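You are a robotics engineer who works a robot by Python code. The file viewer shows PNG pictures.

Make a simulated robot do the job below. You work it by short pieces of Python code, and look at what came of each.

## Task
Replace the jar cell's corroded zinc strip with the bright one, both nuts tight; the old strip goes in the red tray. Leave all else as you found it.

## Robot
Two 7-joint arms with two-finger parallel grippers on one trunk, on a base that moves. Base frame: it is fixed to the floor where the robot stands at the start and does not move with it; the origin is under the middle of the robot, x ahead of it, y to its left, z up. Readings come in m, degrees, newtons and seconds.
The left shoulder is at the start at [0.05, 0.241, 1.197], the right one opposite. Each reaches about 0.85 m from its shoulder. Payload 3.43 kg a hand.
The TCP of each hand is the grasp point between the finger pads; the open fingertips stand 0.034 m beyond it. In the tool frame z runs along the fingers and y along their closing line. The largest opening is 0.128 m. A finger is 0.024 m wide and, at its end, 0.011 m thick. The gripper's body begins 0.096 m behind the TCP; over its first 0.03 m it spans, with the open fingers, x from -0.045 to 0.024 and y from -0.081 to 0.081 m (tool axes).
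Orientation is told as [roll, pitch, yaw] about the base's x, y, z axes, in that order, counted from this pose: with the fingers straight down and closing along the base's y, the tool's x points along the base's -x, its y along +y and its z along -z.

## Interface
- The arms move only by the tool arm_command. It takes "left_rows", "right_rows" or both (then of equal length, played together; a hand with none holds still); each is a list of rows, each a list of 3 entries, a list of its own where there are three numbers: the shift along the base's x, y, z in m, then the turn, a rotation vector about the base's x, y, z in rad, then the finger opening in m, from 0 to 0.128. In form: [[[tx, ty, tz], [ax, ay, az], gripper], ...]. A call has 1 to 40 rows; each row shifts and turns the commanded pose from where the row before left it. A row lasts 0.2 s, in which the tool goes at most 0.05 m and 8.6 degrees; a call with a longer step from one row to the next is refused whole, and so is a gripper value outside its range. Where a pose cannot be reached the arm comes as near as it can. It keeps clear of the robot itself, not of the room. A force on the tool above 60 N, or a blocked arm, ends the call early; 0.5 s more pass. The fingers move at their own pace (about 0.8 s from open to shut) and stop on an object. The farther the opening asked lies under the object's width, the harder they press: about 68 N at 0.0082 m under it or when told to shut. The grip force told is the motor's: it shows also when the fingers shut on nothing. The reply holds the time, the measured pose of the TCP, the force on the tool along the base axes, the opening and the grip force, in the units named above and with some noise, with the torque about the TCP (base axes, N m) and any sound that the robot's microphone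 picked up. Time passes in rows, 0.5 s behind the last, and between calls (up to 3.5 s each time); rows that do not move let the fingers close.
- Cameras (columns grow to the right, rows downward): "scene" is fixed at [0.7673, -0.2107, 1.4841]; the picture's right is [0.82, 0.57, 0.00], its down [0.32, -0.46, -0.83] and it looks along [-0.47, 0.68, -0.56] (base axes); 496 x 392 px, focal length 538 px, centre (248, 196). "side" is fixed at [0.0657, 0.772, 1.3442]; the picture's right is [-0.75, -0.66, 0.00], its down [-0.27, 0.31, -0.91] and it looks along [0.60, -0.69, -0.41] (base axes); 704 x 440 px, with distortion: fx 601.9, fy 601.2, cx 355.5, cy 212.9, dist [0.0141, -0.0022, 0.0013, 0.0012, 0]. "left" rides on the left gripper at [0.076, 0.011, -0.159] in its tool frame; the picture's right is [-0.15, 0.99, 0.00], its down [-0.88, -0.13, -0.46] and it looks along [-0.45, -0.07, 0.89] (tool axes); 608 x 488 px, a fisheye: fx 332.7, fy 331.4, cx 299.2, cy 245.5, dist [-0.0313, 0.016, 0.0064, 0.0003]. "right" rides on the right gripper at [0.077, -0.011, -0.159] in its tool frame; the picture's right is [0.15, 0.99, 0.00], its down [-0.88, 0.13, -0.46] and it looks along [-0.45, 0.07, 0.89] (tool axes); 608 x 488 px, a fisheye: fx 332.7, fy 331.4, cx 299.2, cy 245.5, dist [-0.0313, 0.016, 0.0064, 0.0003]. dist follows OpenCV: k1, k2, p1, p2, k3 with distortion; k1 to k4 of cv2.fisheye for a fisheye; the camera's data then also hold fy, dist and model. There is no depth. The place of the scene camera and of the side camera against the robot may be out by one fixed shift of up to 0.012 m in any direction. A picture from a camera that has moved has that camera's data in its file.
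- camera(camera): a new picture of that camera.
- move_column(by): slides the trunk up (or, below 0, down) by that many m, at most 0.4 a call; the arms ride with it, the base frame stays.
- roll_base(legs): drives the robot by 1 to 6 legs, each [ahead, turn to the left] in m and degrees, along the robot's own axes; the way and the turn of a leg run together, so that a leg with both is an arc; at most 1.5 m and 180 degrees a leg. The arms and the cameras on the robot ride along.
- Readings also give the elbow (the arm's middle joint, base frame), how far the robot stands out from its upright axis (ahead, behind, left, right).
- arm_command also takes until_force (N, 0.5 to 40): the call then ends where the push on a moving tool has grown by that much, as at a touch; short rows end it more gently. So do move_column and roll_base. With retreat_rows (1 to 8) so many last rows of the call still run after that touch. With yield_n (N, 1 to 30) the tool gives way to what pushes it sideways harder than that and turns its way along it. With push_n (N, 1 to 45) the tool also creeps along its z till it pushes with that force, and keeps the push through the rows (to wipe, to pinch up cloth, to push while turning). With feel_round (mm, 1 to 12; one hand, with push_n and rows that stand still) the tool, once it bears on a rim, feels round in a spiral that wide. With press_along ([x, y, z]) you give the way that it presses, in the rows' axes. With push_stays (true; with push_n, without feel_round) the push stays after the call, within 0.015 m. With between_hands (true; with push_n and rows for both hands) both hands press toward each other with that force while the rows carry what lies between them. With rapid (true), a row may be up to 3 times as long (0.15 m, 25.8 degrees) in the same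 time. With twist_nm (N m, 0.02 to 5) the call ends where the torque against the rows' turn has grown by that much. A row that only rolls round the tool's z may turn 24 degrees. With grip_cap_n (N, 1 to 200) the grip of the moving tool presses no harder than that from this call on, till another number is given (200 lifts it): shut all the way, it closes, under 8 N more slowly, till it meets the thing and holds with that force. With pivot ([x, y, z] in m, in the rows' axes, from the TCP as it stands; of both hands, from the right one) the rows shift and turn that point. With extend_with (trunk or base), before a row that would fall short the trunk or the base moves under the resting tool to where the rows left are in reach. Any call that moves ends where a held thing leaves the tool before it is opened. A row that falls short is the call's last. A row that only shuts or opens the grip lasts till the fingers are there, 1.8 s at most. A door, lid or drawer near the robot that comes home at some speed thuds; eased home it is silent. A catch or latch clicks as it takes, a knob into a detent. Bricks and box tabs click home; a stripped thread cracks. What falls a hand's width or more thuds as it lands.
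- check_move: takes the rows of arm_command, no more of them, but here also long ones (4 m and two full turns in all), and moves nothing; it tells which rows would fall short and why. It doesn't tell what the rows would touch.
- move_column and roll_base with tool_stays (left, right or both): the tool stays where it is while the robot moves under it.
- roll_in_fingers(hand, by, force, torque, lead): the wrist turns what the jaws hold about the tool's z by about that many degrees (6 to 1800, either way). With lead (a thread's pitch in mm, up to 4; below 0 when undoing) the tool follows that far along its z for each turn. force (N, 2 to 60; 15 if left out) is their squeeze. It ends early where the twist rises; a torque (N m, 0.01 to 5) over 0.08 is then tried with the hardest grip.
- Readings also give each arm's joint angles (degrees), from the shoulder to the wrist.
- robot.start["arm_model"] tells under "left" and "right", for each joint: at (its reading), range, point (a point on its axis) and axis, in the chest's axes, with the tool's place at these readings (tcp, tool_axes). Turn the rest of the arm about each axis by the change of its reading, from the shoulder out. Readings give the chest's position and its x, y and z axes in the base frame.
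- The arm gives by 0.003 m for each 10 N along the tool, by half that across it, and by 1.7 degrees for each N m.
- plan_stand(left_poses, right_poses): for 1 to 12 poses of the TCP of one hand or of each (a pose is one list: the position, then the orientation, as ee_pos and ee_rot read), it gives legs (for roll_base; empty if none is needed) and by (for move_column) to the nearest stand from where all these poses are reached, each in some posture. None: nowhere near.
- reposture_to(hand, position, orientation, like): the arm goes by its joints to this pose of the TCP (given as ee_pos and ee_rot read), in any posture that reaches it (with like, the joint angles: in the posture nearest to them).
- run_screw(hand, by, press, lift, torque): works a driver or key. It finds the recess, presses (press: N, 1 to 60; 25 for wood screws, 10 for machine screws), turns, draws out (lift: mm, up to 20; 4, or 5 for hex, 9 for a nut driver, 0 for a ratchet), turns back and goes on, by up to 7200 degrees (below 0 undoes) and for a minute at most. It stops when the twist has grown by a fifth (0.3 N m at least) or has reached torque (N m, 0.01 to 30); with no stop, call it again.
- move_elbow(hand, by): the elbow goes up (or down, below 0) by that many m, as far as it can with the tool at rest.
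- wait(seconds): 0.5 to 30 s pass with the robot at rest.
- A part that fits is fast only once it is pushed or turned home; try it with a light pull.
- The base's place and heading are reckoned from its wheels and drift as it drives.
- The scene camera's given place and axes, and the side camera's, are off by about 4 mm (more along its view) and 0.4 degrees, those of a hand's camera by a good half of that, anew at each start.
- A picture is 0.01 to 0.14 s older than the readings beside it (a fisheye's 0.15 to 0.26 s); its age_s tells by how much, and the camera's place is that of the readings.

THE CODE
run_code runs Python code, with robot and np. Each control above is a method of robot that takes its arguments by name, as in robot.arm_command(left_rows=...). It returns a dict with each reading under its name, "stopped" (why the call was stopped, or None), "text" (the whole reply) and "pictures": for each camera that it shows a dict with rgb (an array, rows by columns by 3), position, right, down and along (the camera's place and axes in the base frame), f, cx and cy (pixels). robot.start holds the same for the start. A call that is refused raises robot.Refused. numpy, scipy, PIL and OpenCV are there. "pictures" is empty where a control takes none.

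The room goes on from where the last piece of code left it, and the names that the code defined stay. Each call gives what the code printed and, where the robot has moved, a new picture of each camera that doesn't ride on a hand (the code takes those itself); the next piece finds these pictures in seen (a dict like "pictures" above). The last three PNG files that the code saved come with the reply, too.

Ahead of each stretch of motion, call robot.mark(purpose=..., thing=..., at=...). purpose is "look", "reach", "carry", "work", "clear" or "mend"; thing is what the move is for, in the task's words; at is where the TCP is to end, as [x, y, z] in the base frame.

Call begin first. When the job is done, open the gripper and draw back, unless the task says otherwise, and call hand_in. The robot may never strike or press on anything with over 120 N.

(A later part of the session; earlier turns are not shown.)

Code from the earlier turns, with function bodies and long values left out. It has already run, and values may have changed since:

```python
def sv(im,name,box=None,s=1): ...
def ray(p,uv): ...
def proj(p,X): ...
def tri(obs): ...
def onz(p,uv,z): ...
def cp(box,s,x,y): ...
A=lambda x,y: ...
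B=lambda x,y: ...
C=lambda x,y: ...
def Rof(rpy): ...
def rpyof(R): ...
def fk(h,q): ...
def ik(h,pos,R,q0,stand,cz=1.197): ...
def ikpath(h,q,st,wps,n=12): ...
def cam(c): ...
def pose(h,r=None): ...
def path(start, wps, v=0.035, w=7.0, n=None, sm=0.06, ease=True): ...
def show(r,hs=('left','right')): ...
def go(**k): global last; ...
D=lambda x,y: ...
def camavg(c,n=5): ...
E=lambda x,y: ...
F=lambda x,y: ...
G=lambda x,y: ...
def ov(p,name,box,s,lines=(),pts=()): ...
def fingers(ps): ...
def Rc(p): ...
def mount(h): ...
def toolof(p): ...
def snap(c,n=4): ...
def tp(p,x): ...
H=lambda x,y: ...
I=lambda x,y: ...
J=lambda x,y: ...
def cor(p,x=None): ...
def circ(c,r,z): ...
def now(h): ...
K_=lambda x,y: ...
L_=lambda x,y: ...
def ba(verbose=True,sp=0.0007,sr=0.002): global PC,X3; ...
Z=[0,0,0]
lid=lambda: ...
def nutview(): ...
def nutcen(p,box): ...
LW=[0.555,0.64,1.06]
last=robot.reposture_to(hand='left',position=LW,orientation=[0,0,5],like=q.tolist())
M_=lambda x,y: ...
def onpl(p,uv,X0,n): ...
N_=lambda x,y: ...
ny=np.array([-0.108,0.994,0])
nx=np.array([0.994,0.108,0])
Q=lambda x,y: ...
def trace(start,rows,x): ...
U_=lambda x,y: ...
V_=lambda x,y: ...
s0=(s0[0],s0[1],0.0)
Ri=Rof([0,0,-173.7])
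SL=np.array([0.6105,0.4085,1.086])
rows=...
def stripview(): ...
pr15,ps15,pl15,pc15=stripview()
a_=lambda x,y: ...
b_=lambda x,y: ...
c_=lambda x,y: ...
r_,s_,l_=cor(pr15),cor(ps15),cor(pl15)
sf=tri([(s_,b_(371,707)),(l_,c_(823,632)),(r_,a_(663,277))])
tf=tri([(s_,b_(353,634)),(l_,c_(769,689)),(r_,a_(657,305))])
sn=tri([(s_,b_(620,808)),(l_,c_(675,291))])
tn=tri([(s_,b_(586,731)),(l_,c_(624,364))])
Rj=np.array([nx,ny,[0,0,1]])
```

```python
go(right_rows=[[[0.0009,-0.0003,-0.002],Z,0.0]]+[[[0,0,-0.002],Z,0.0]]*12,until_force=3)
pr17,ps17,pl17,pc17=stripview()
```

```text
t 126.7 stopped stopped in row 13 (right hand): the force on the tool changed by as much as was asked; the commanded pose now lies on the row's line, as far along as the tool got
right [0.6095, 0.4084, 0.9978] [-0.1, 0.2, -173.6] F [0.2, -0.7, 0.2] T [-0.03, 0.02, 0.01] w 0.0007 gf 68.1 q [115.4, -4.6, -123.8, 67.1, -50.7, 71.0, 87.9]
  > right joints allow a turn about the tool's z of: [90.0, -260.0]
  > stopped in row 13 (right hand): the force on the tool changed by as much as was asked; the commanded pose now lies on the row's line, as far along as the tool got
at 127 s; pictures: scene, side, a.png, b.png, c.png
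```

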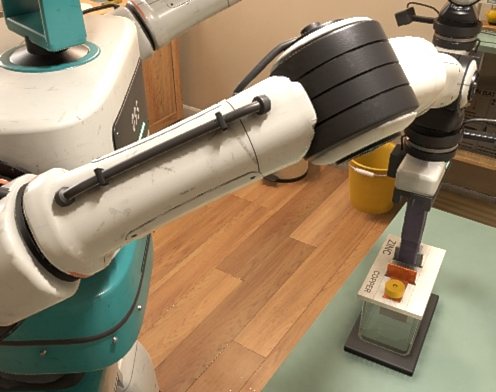

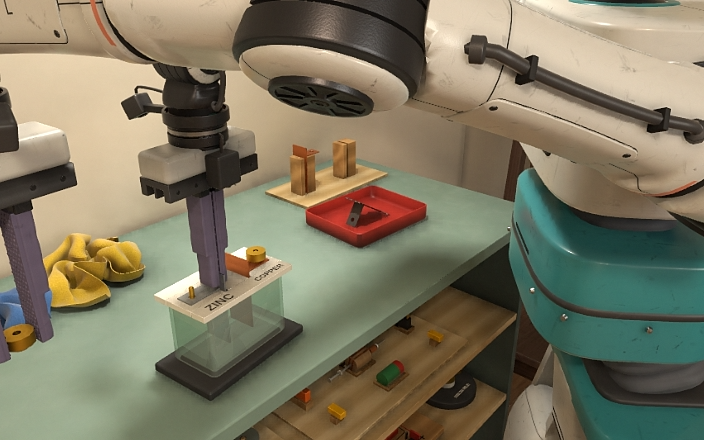

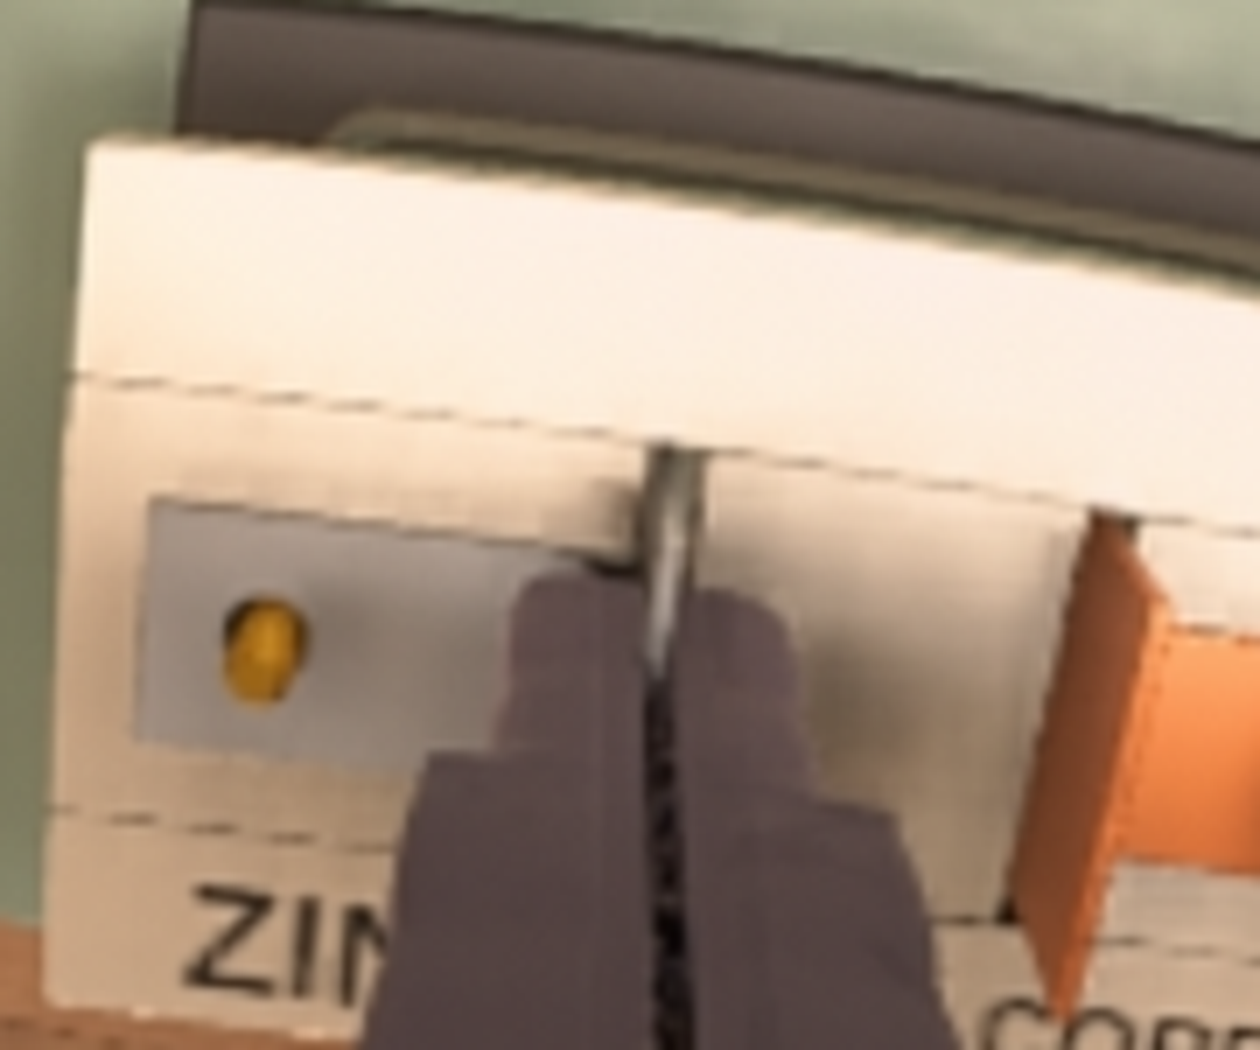

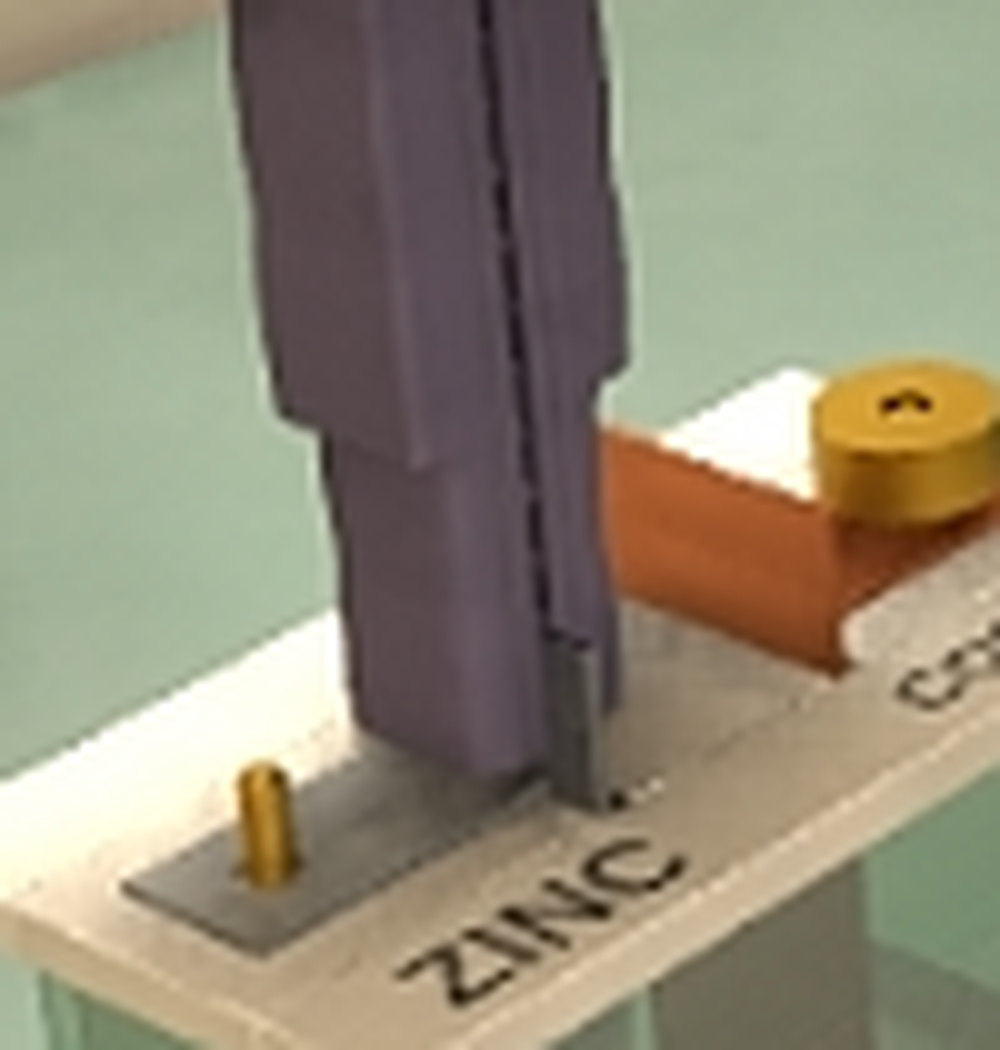

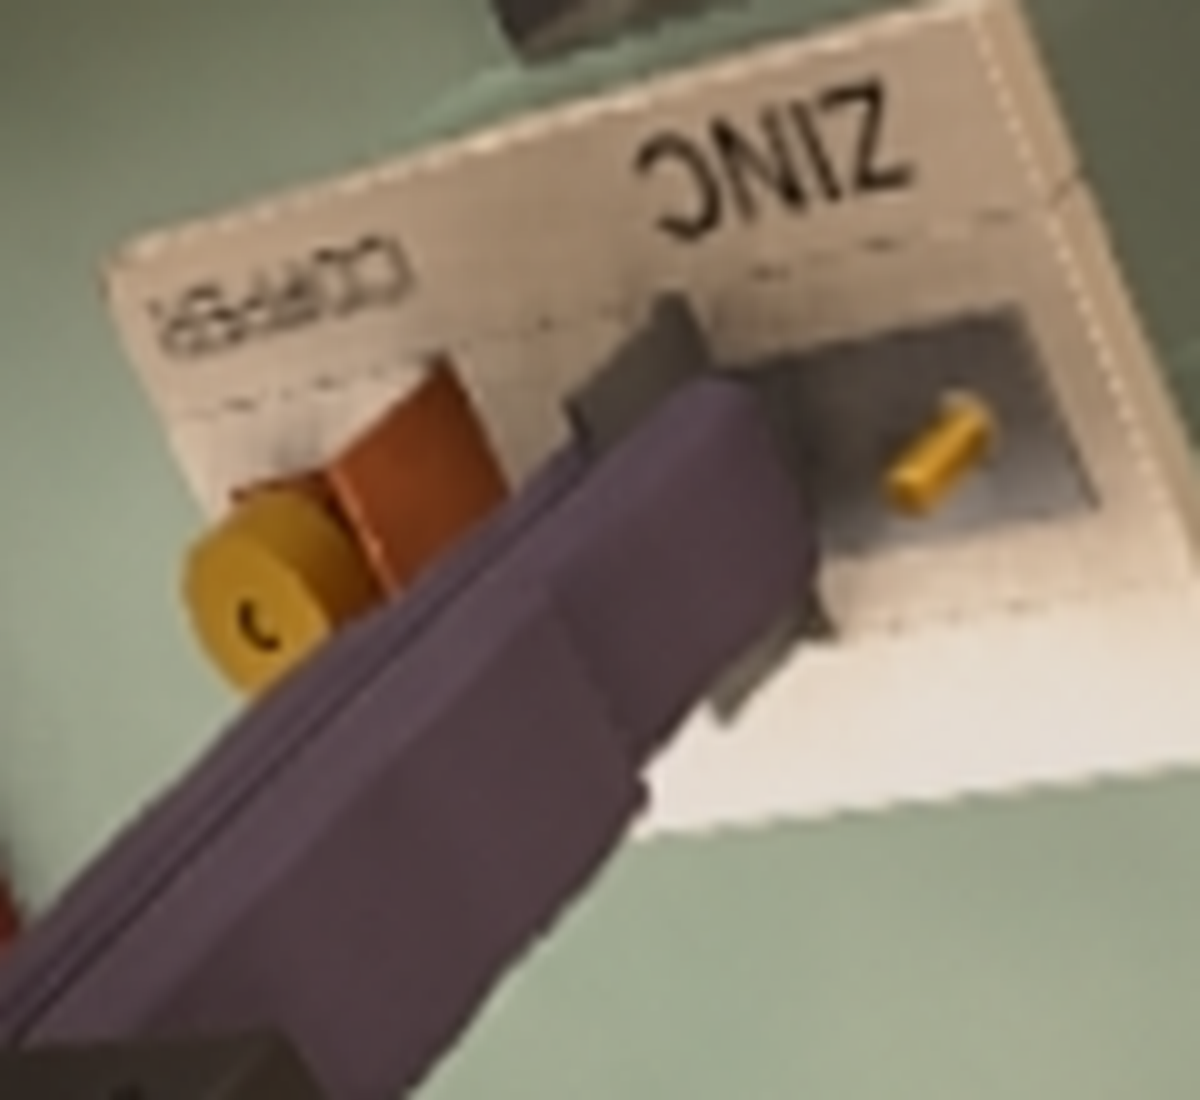

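```python
s0=now('right')
robot.mark(purpose='clear',thing='bright zinc strip',at=(s0[0]+[0,0,0.03]).tolist())
go(right_rows=[[Z,Z,0.018],[[0,0,0.006],Z,0.018],[[0,0,0.012],Z,0.018],[[0,0,0.012],Z,0.018]],grip_cap_n=50)
NC=np.array([0.618,0.335,0.9945]);Rn=Rof([0,0,-65])
robot.mark(purpose='reach',thing='nut on the copper strip',at=NC.tolist())
p0=(now('right')[0]+pose('right')[0])/2
rows=path((p0,s0[1],0.018),[(p0+[0.004,-0.035,0.015],Rof([0,0,-120]),0.03),(NC+[0,0,0.04],Rof([0,0,-68]),0.04),(NC,Rn,0.04)],v=0.011,w=7.5,sm=0.04)
go(right_rows=rows)
pr18=snap('right');ps18=snap('side');pl18=snap('left')
ov(cor(pr18),'a.png',(210,130,390,300),6,fingers(now('right')),[tp(pr18,[0,0,0.0225])]);ov(cor(ps18),'b.png',(150,215,310,360),7,lid());ov(cor(pl18),'c.png',(0,200,140,320),8)
```

```text
t 128.2 stopped None
right [0.6119, 0.4099, 1.0268] [-0.1, 0.2, -173.7] F [-0.3, 0.3, -0.3] T [0.02, 0.03, 0.03] w 0.0178 gf 0.1 q [117.5, -4.4, -122.1, 65.5, -49.5, 74.6, 86.8]
  > right joints allow a turn about the tool's z of: [90.0, -260.0]
t 132.4 stopped None
right [0.6158, 0.3322, 0.9941] [0.2, -0.2, -65.1] F [0.1, -0.1, 1.3] T [0.0, -0.01, -0.02] w 0.0396 gf 0.1 q [110.4, 13.5, -110.8, 88.8, -69.3, 75.6, -8.8]
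  > right joints allow a turn about the tool's z of: [200.0, -160.0]
at 132 s; pictures: scene, side, a.png, b.png, c.png
```

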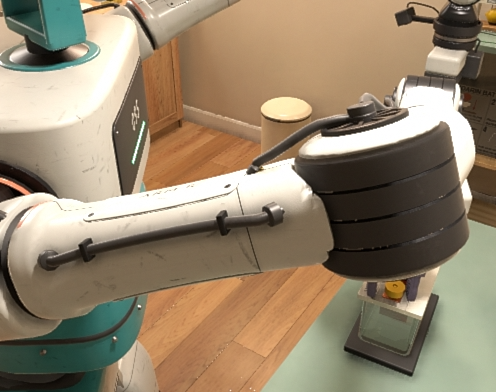

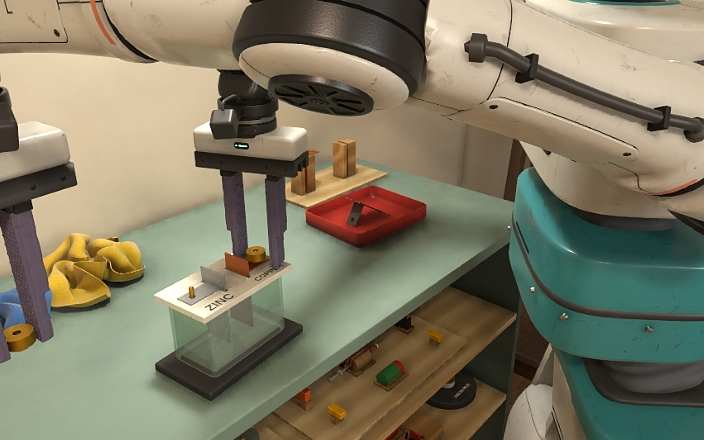

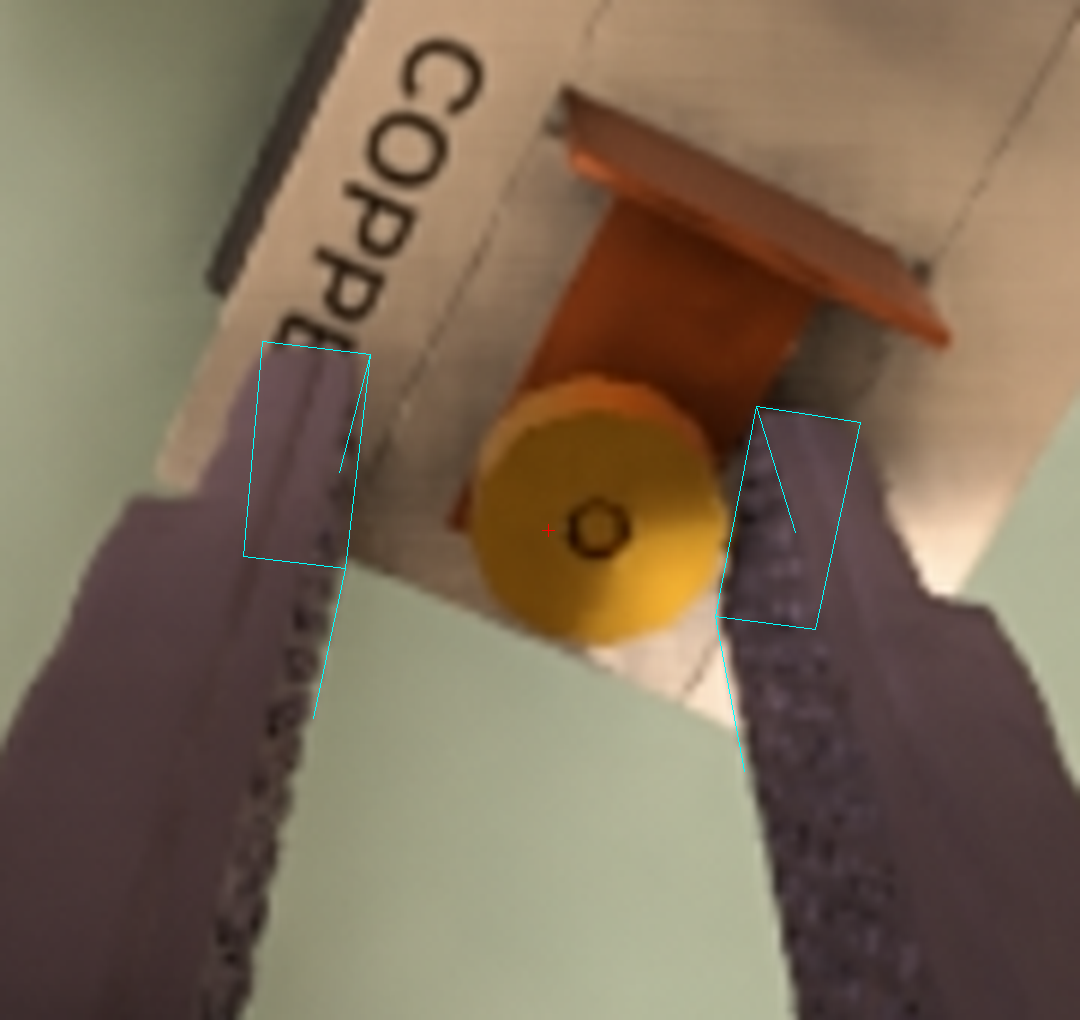

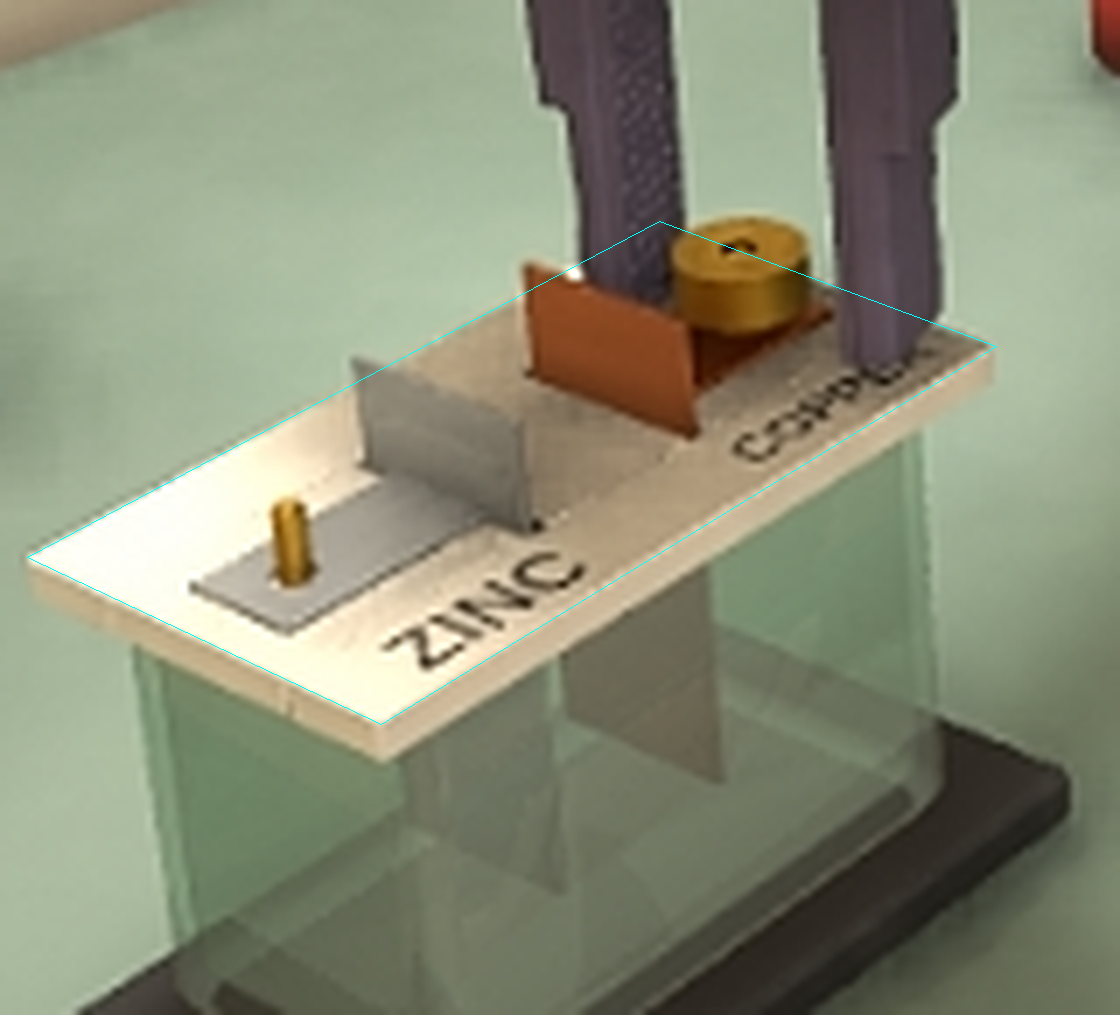

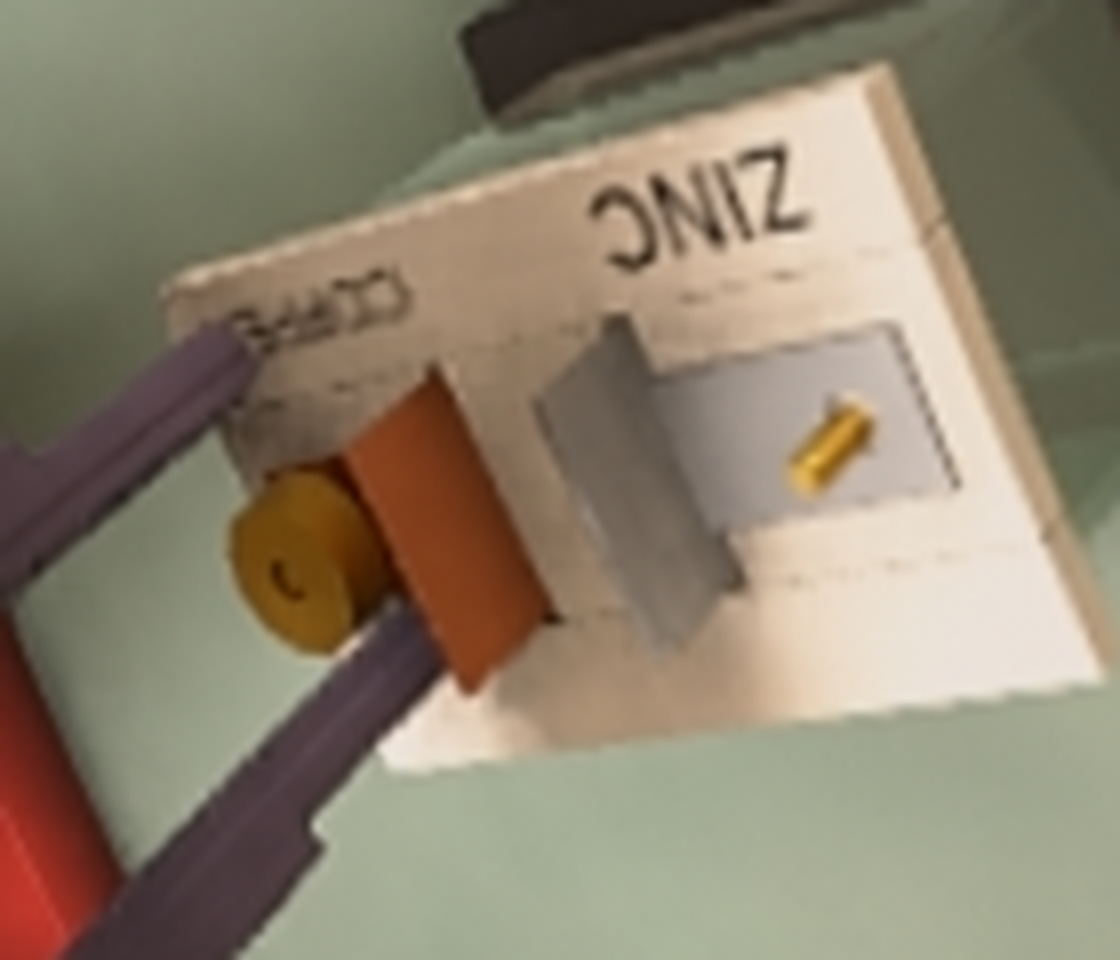

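```python
o,R=toolof(pr18);X=onz(cor(pr18),K_(599,528),o[2]-0.0222);dlt=X-tp(pr18,[0,0,0.0222]);print(dlt)
robot.mark(purpose='work',thing='nut on the copper strip (make tight)',at=(o+dlt).tolist())
go(right_rows=[[[dlt[0]/2,dlt[1]/2,0],Z,0.037],[[dlt[0]/2,dlt[1]/2,0],Z,0.033],[Z,Z,0.0],[Z,Z,0.0],[Z,Z,0.0]])
pr19=snap('right');ov(cor(pr19),'c.png',(210,130,390,300),6,[],[tp(pr19,[0,0,0.0222])])
if np.linalg.norm(last['right_contact_force'])<8:
    go(right_rows=[[Z,[0,0,np.radians(-2)],0.0]]*20,twist_nm=0.15)
pr20=snap('right');ps20=snap('side')
ov(cor(pr20),'a.png',(210,130,390,300),6,[],[tp(pr20,[0,0,0.0222])]);ov(cor(ps20),'b.png',(150,215,310,360),7,lid())
```

```text
[ 0.004  0.003 -0.   ]
t 134.6 stopped None
right [0.6187, 0.3369, 0.9941] [0.1, -0.2, -65.0] F [-3.1, 0.2, -0.5] T [0.02, 0.02, -0.02] w 0.0247 gf 40.4 q [110.0, 13.1, -110.7, 87.3, -69.1, 76.0, -9.8]
  > left_mean force: [0.0, 0.26, -0.44]
  > right_mean force: [-2.76, 0.39, 0.22]
  > right joints allow a turn about the tool's z of: [200.0, -160.0]
t 136.1 stopped stopped in row 3 (right hand): the torque grew by the amount asked; the commanded pose is now the measured one
right [0.6189, 0.337, 0.9941] [0.0, -0.2, -70.3] F [-0.5, 1.3, 0.1] T [0.0, 0.03, -0.03] w 0.0247 gf 41.1 q [111.2, 12.7, -112.2, 87.3, -67.8, 74.9, -5.0]
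  > right joints allow a turn about the tool's z of: [200.0, -170.0]
  > stopped in row 3 (right hand): the torque grew by the amount asked; the commanded pose is now the measured one
at 136 s; pictures: scene, side, c.png, a.png, b.png
```

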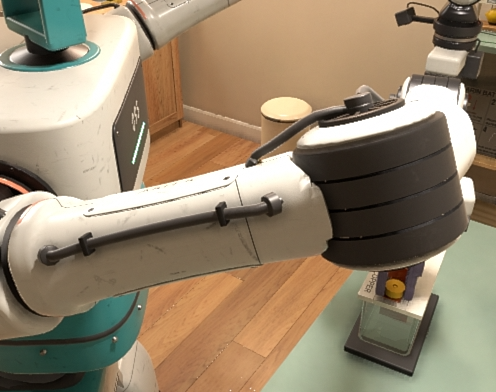

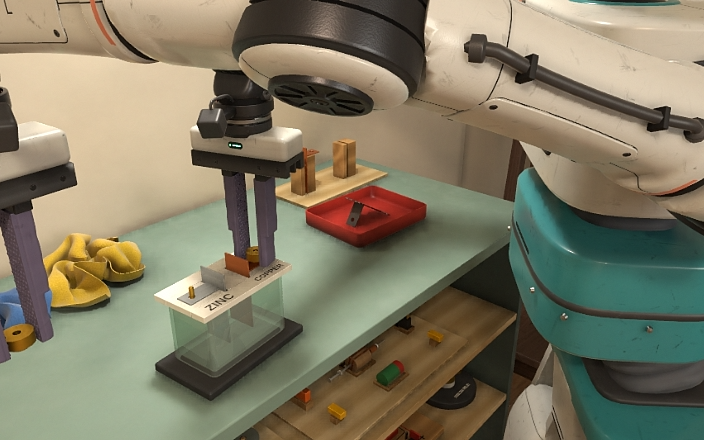

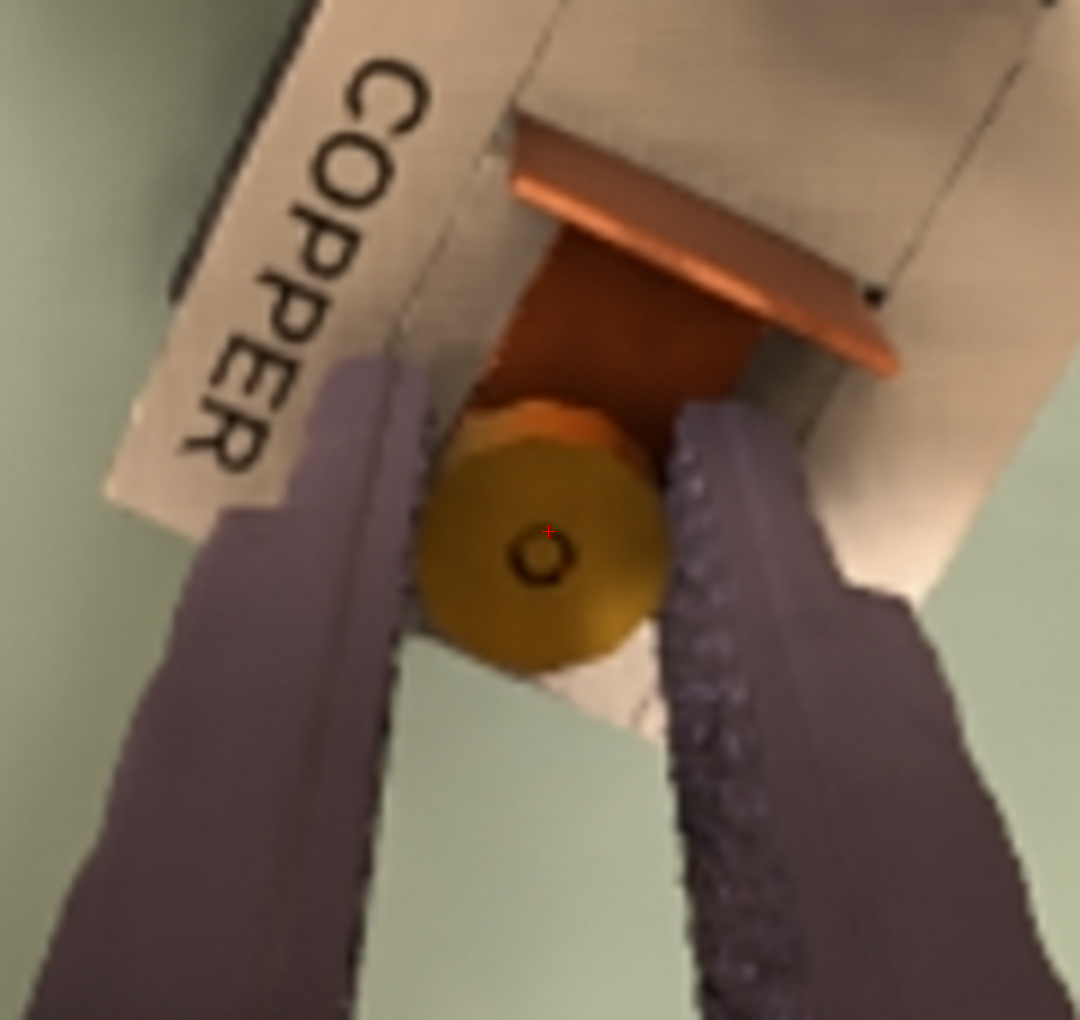

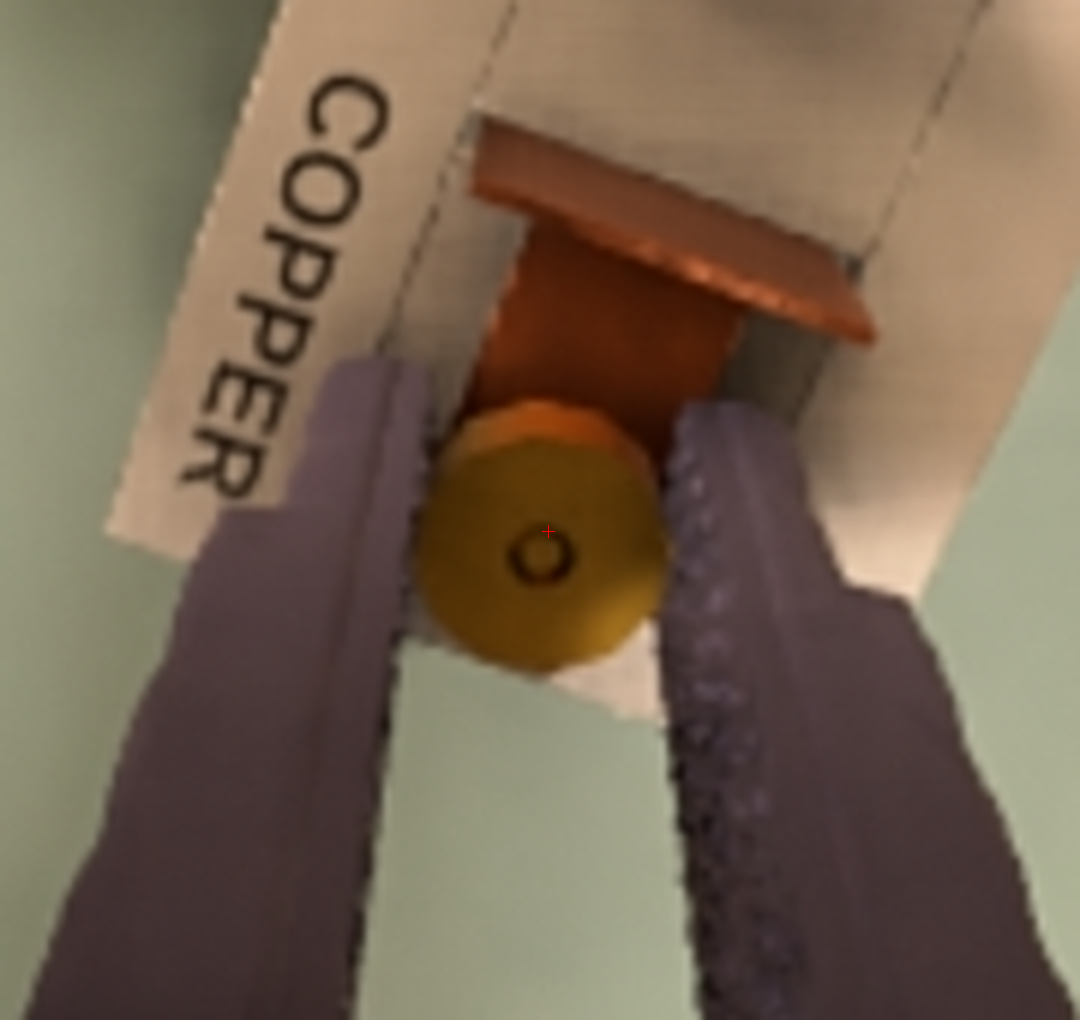

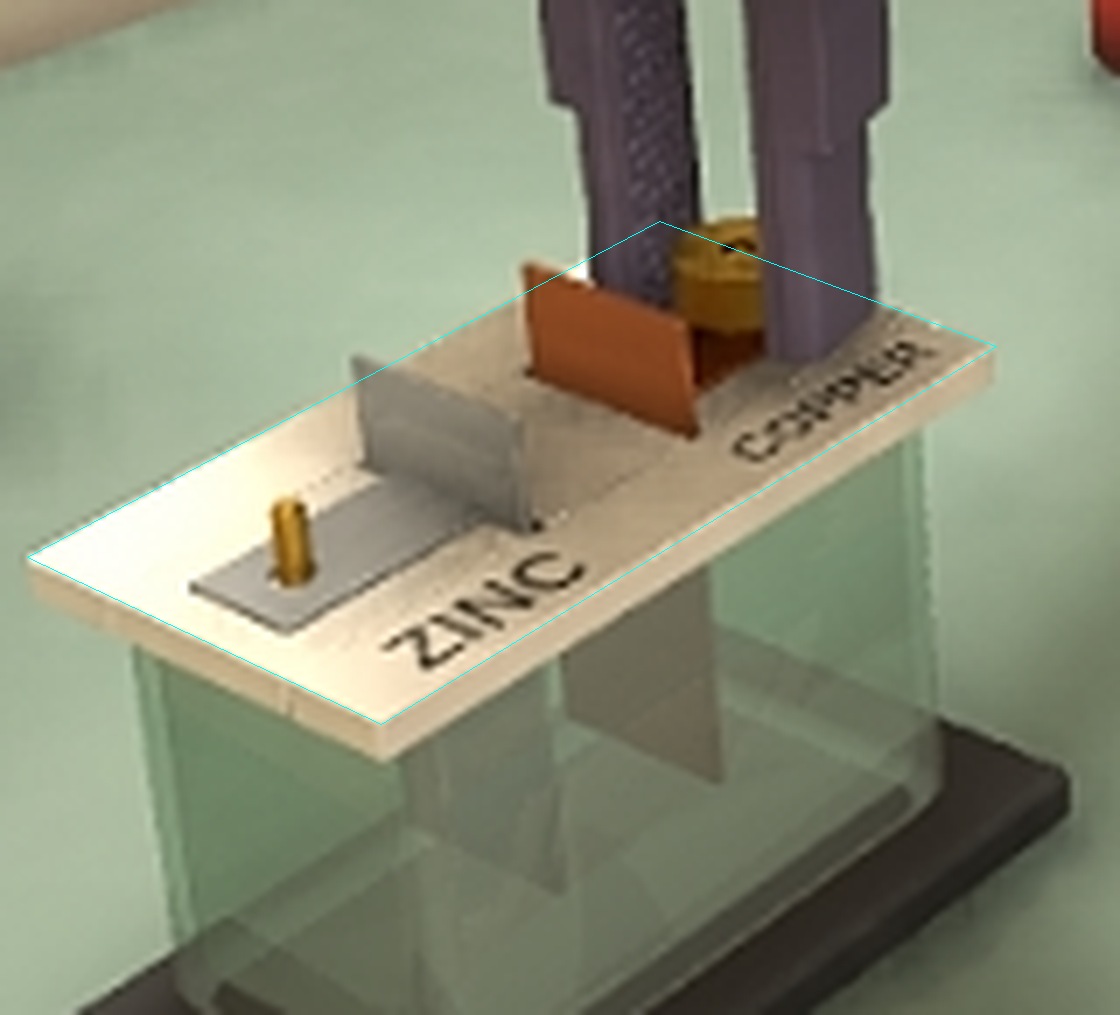

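```python
from scipy.ndimage import map_coordinates
def topview(p,X,r=0.018,n=500):
    g=np.linspace(-r,r,n);xx,yy=np.meshgrid(g,-g);W=np.c_[X[0]+xx.ravel(),X[1]+yy.ravel(),np.full(n*n,X[2])]
    uv=proj(cor(p),W);return np.stack([map_coordinates(p['rgb'][...,k],[uv[:,1],uv[:,0]],order=3) for k in range(3)],-1).reshape(n,n,3).clip(0,255)
ims=[]
for p,uv in[(pr18,K_(599,528)),(pr19,K_(542,555)),(pr20,K_(541,555))]:
    X=onz(cor(p),uv,toolof(p)[0][2]-0.0222);ims.append(255*(topview(p,X)/255)**0.7)
sv(np.hstack(ims),'a.png')
```

```text
at 136 s; pictures: a.png
```

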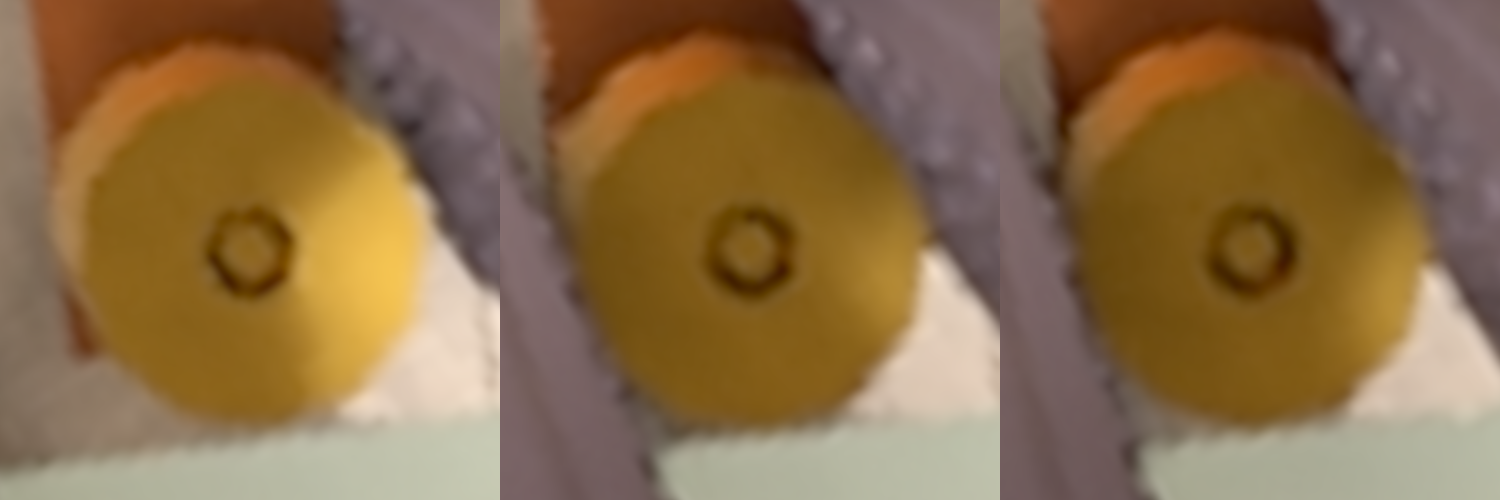

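```python
go(right_rows=[[Z,[0,0,np.radians(-0.75)],0.0]]*4,twist_nm=0.35)
```

```text
t 137.6 stopped None
right [0.619, 0.337, 0.9941] [0.1, -0.1, -72.7] F [-0.3, 0.0, 3.0] T [-0.04, -0.01, 0.2] w 0.0247 gf 40.3 q [111.3, 12.6, -112.4, 87.3, -67.6, 74.8, -2.8]
  > right joints allow a turn about the tool's z of: [190.0, -170.0]
at 138 s; pictures: scene, side
```

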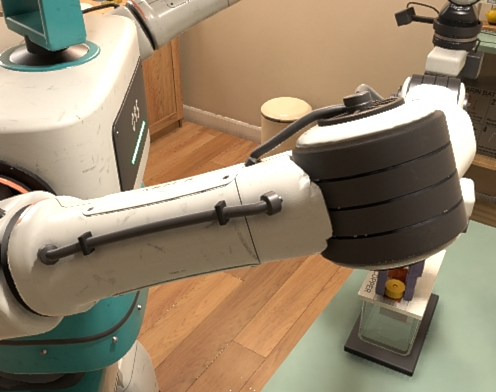

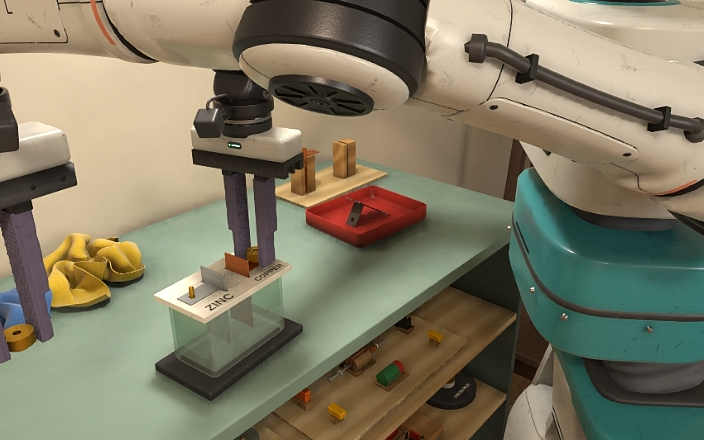

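```python
RW=np.array([0.60,0.16,1.08])
robot.mark(purpose='clear',thing='nut on the copper strip',at=RW.tolist())
s0=now('right');p1=s0[0]+[0,0,0.025]
go(right_rows=[[Z,Z,0.04],[[0,0,0.008],Z,0.04],[[0,0,0.017],Z,0.04]]+path((p1,s0[1],0.04),[(p1+[0,-0.01,0.05],Rof([0,0,-62]),0.045),(RW,Rof([0,0,0]),0.08)],v=0.025))
ST=np.array([0.6078,0.4413,1.015]);Rn=Rof([0,0,100])
robot.mark(purpose='carry',thing='nut of the zinc strip back onto its stud',at=[0.6078,0.4413,1.0])
s0=now('left');s0=((s0[0]+np.array(LW))/2,s0[1],0.0)
go(left_rows=path(s0,[(ST+[0,0.005,0.04],Rof([0,0,95]),0),(ST,Rn,0)],v=0.018))
def nutview2():
    pl=snap('left');ps=snap('side');pr=snap('right')
    ov(cor(pl),'a.png',(210,110,400,290),6,[],[tp(pl,[0,0,0.0223])])
    ov(cor(ps),'b.png',(150,240,250,330),10)
    ov(cor(pr),'c.png',(470,200,600,320),9)
    return pl,ps,pr
pl21,ps21,pr21=nutview2()
```

```text
t 141.7 stopped None
right [0.6002, 0.1603, 1.0804] [-0.2, -0.4, -0.2] F [-0.3, -0.2, 0.5] T [0.03, 0.01, 0.0] w 0.0802 gf 0.2 q [119.8, 44.4, -99.0, 122.6, -65.9, 89.3, -66.3]
  > right joints allow a turn about the tool's z of: [260.0, -110.0]
t 145.8 stopped None
left [0.6081, 0.4397, 1.0146] [0.0, 0.1, 99.9] F [-0.8, 0.2, -1.0] T [0.02, 0.02, 0.0] w 0.025 gf 26.2 q [118.6, 9.2, -125.5, 75.6, 126.8, -71.5, 113.9]
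  > left joints allow a turn about the tool's z of: [290.0, -70.0]
at 146 s; pictures: scene, side, a.png, b.png, c.png
```

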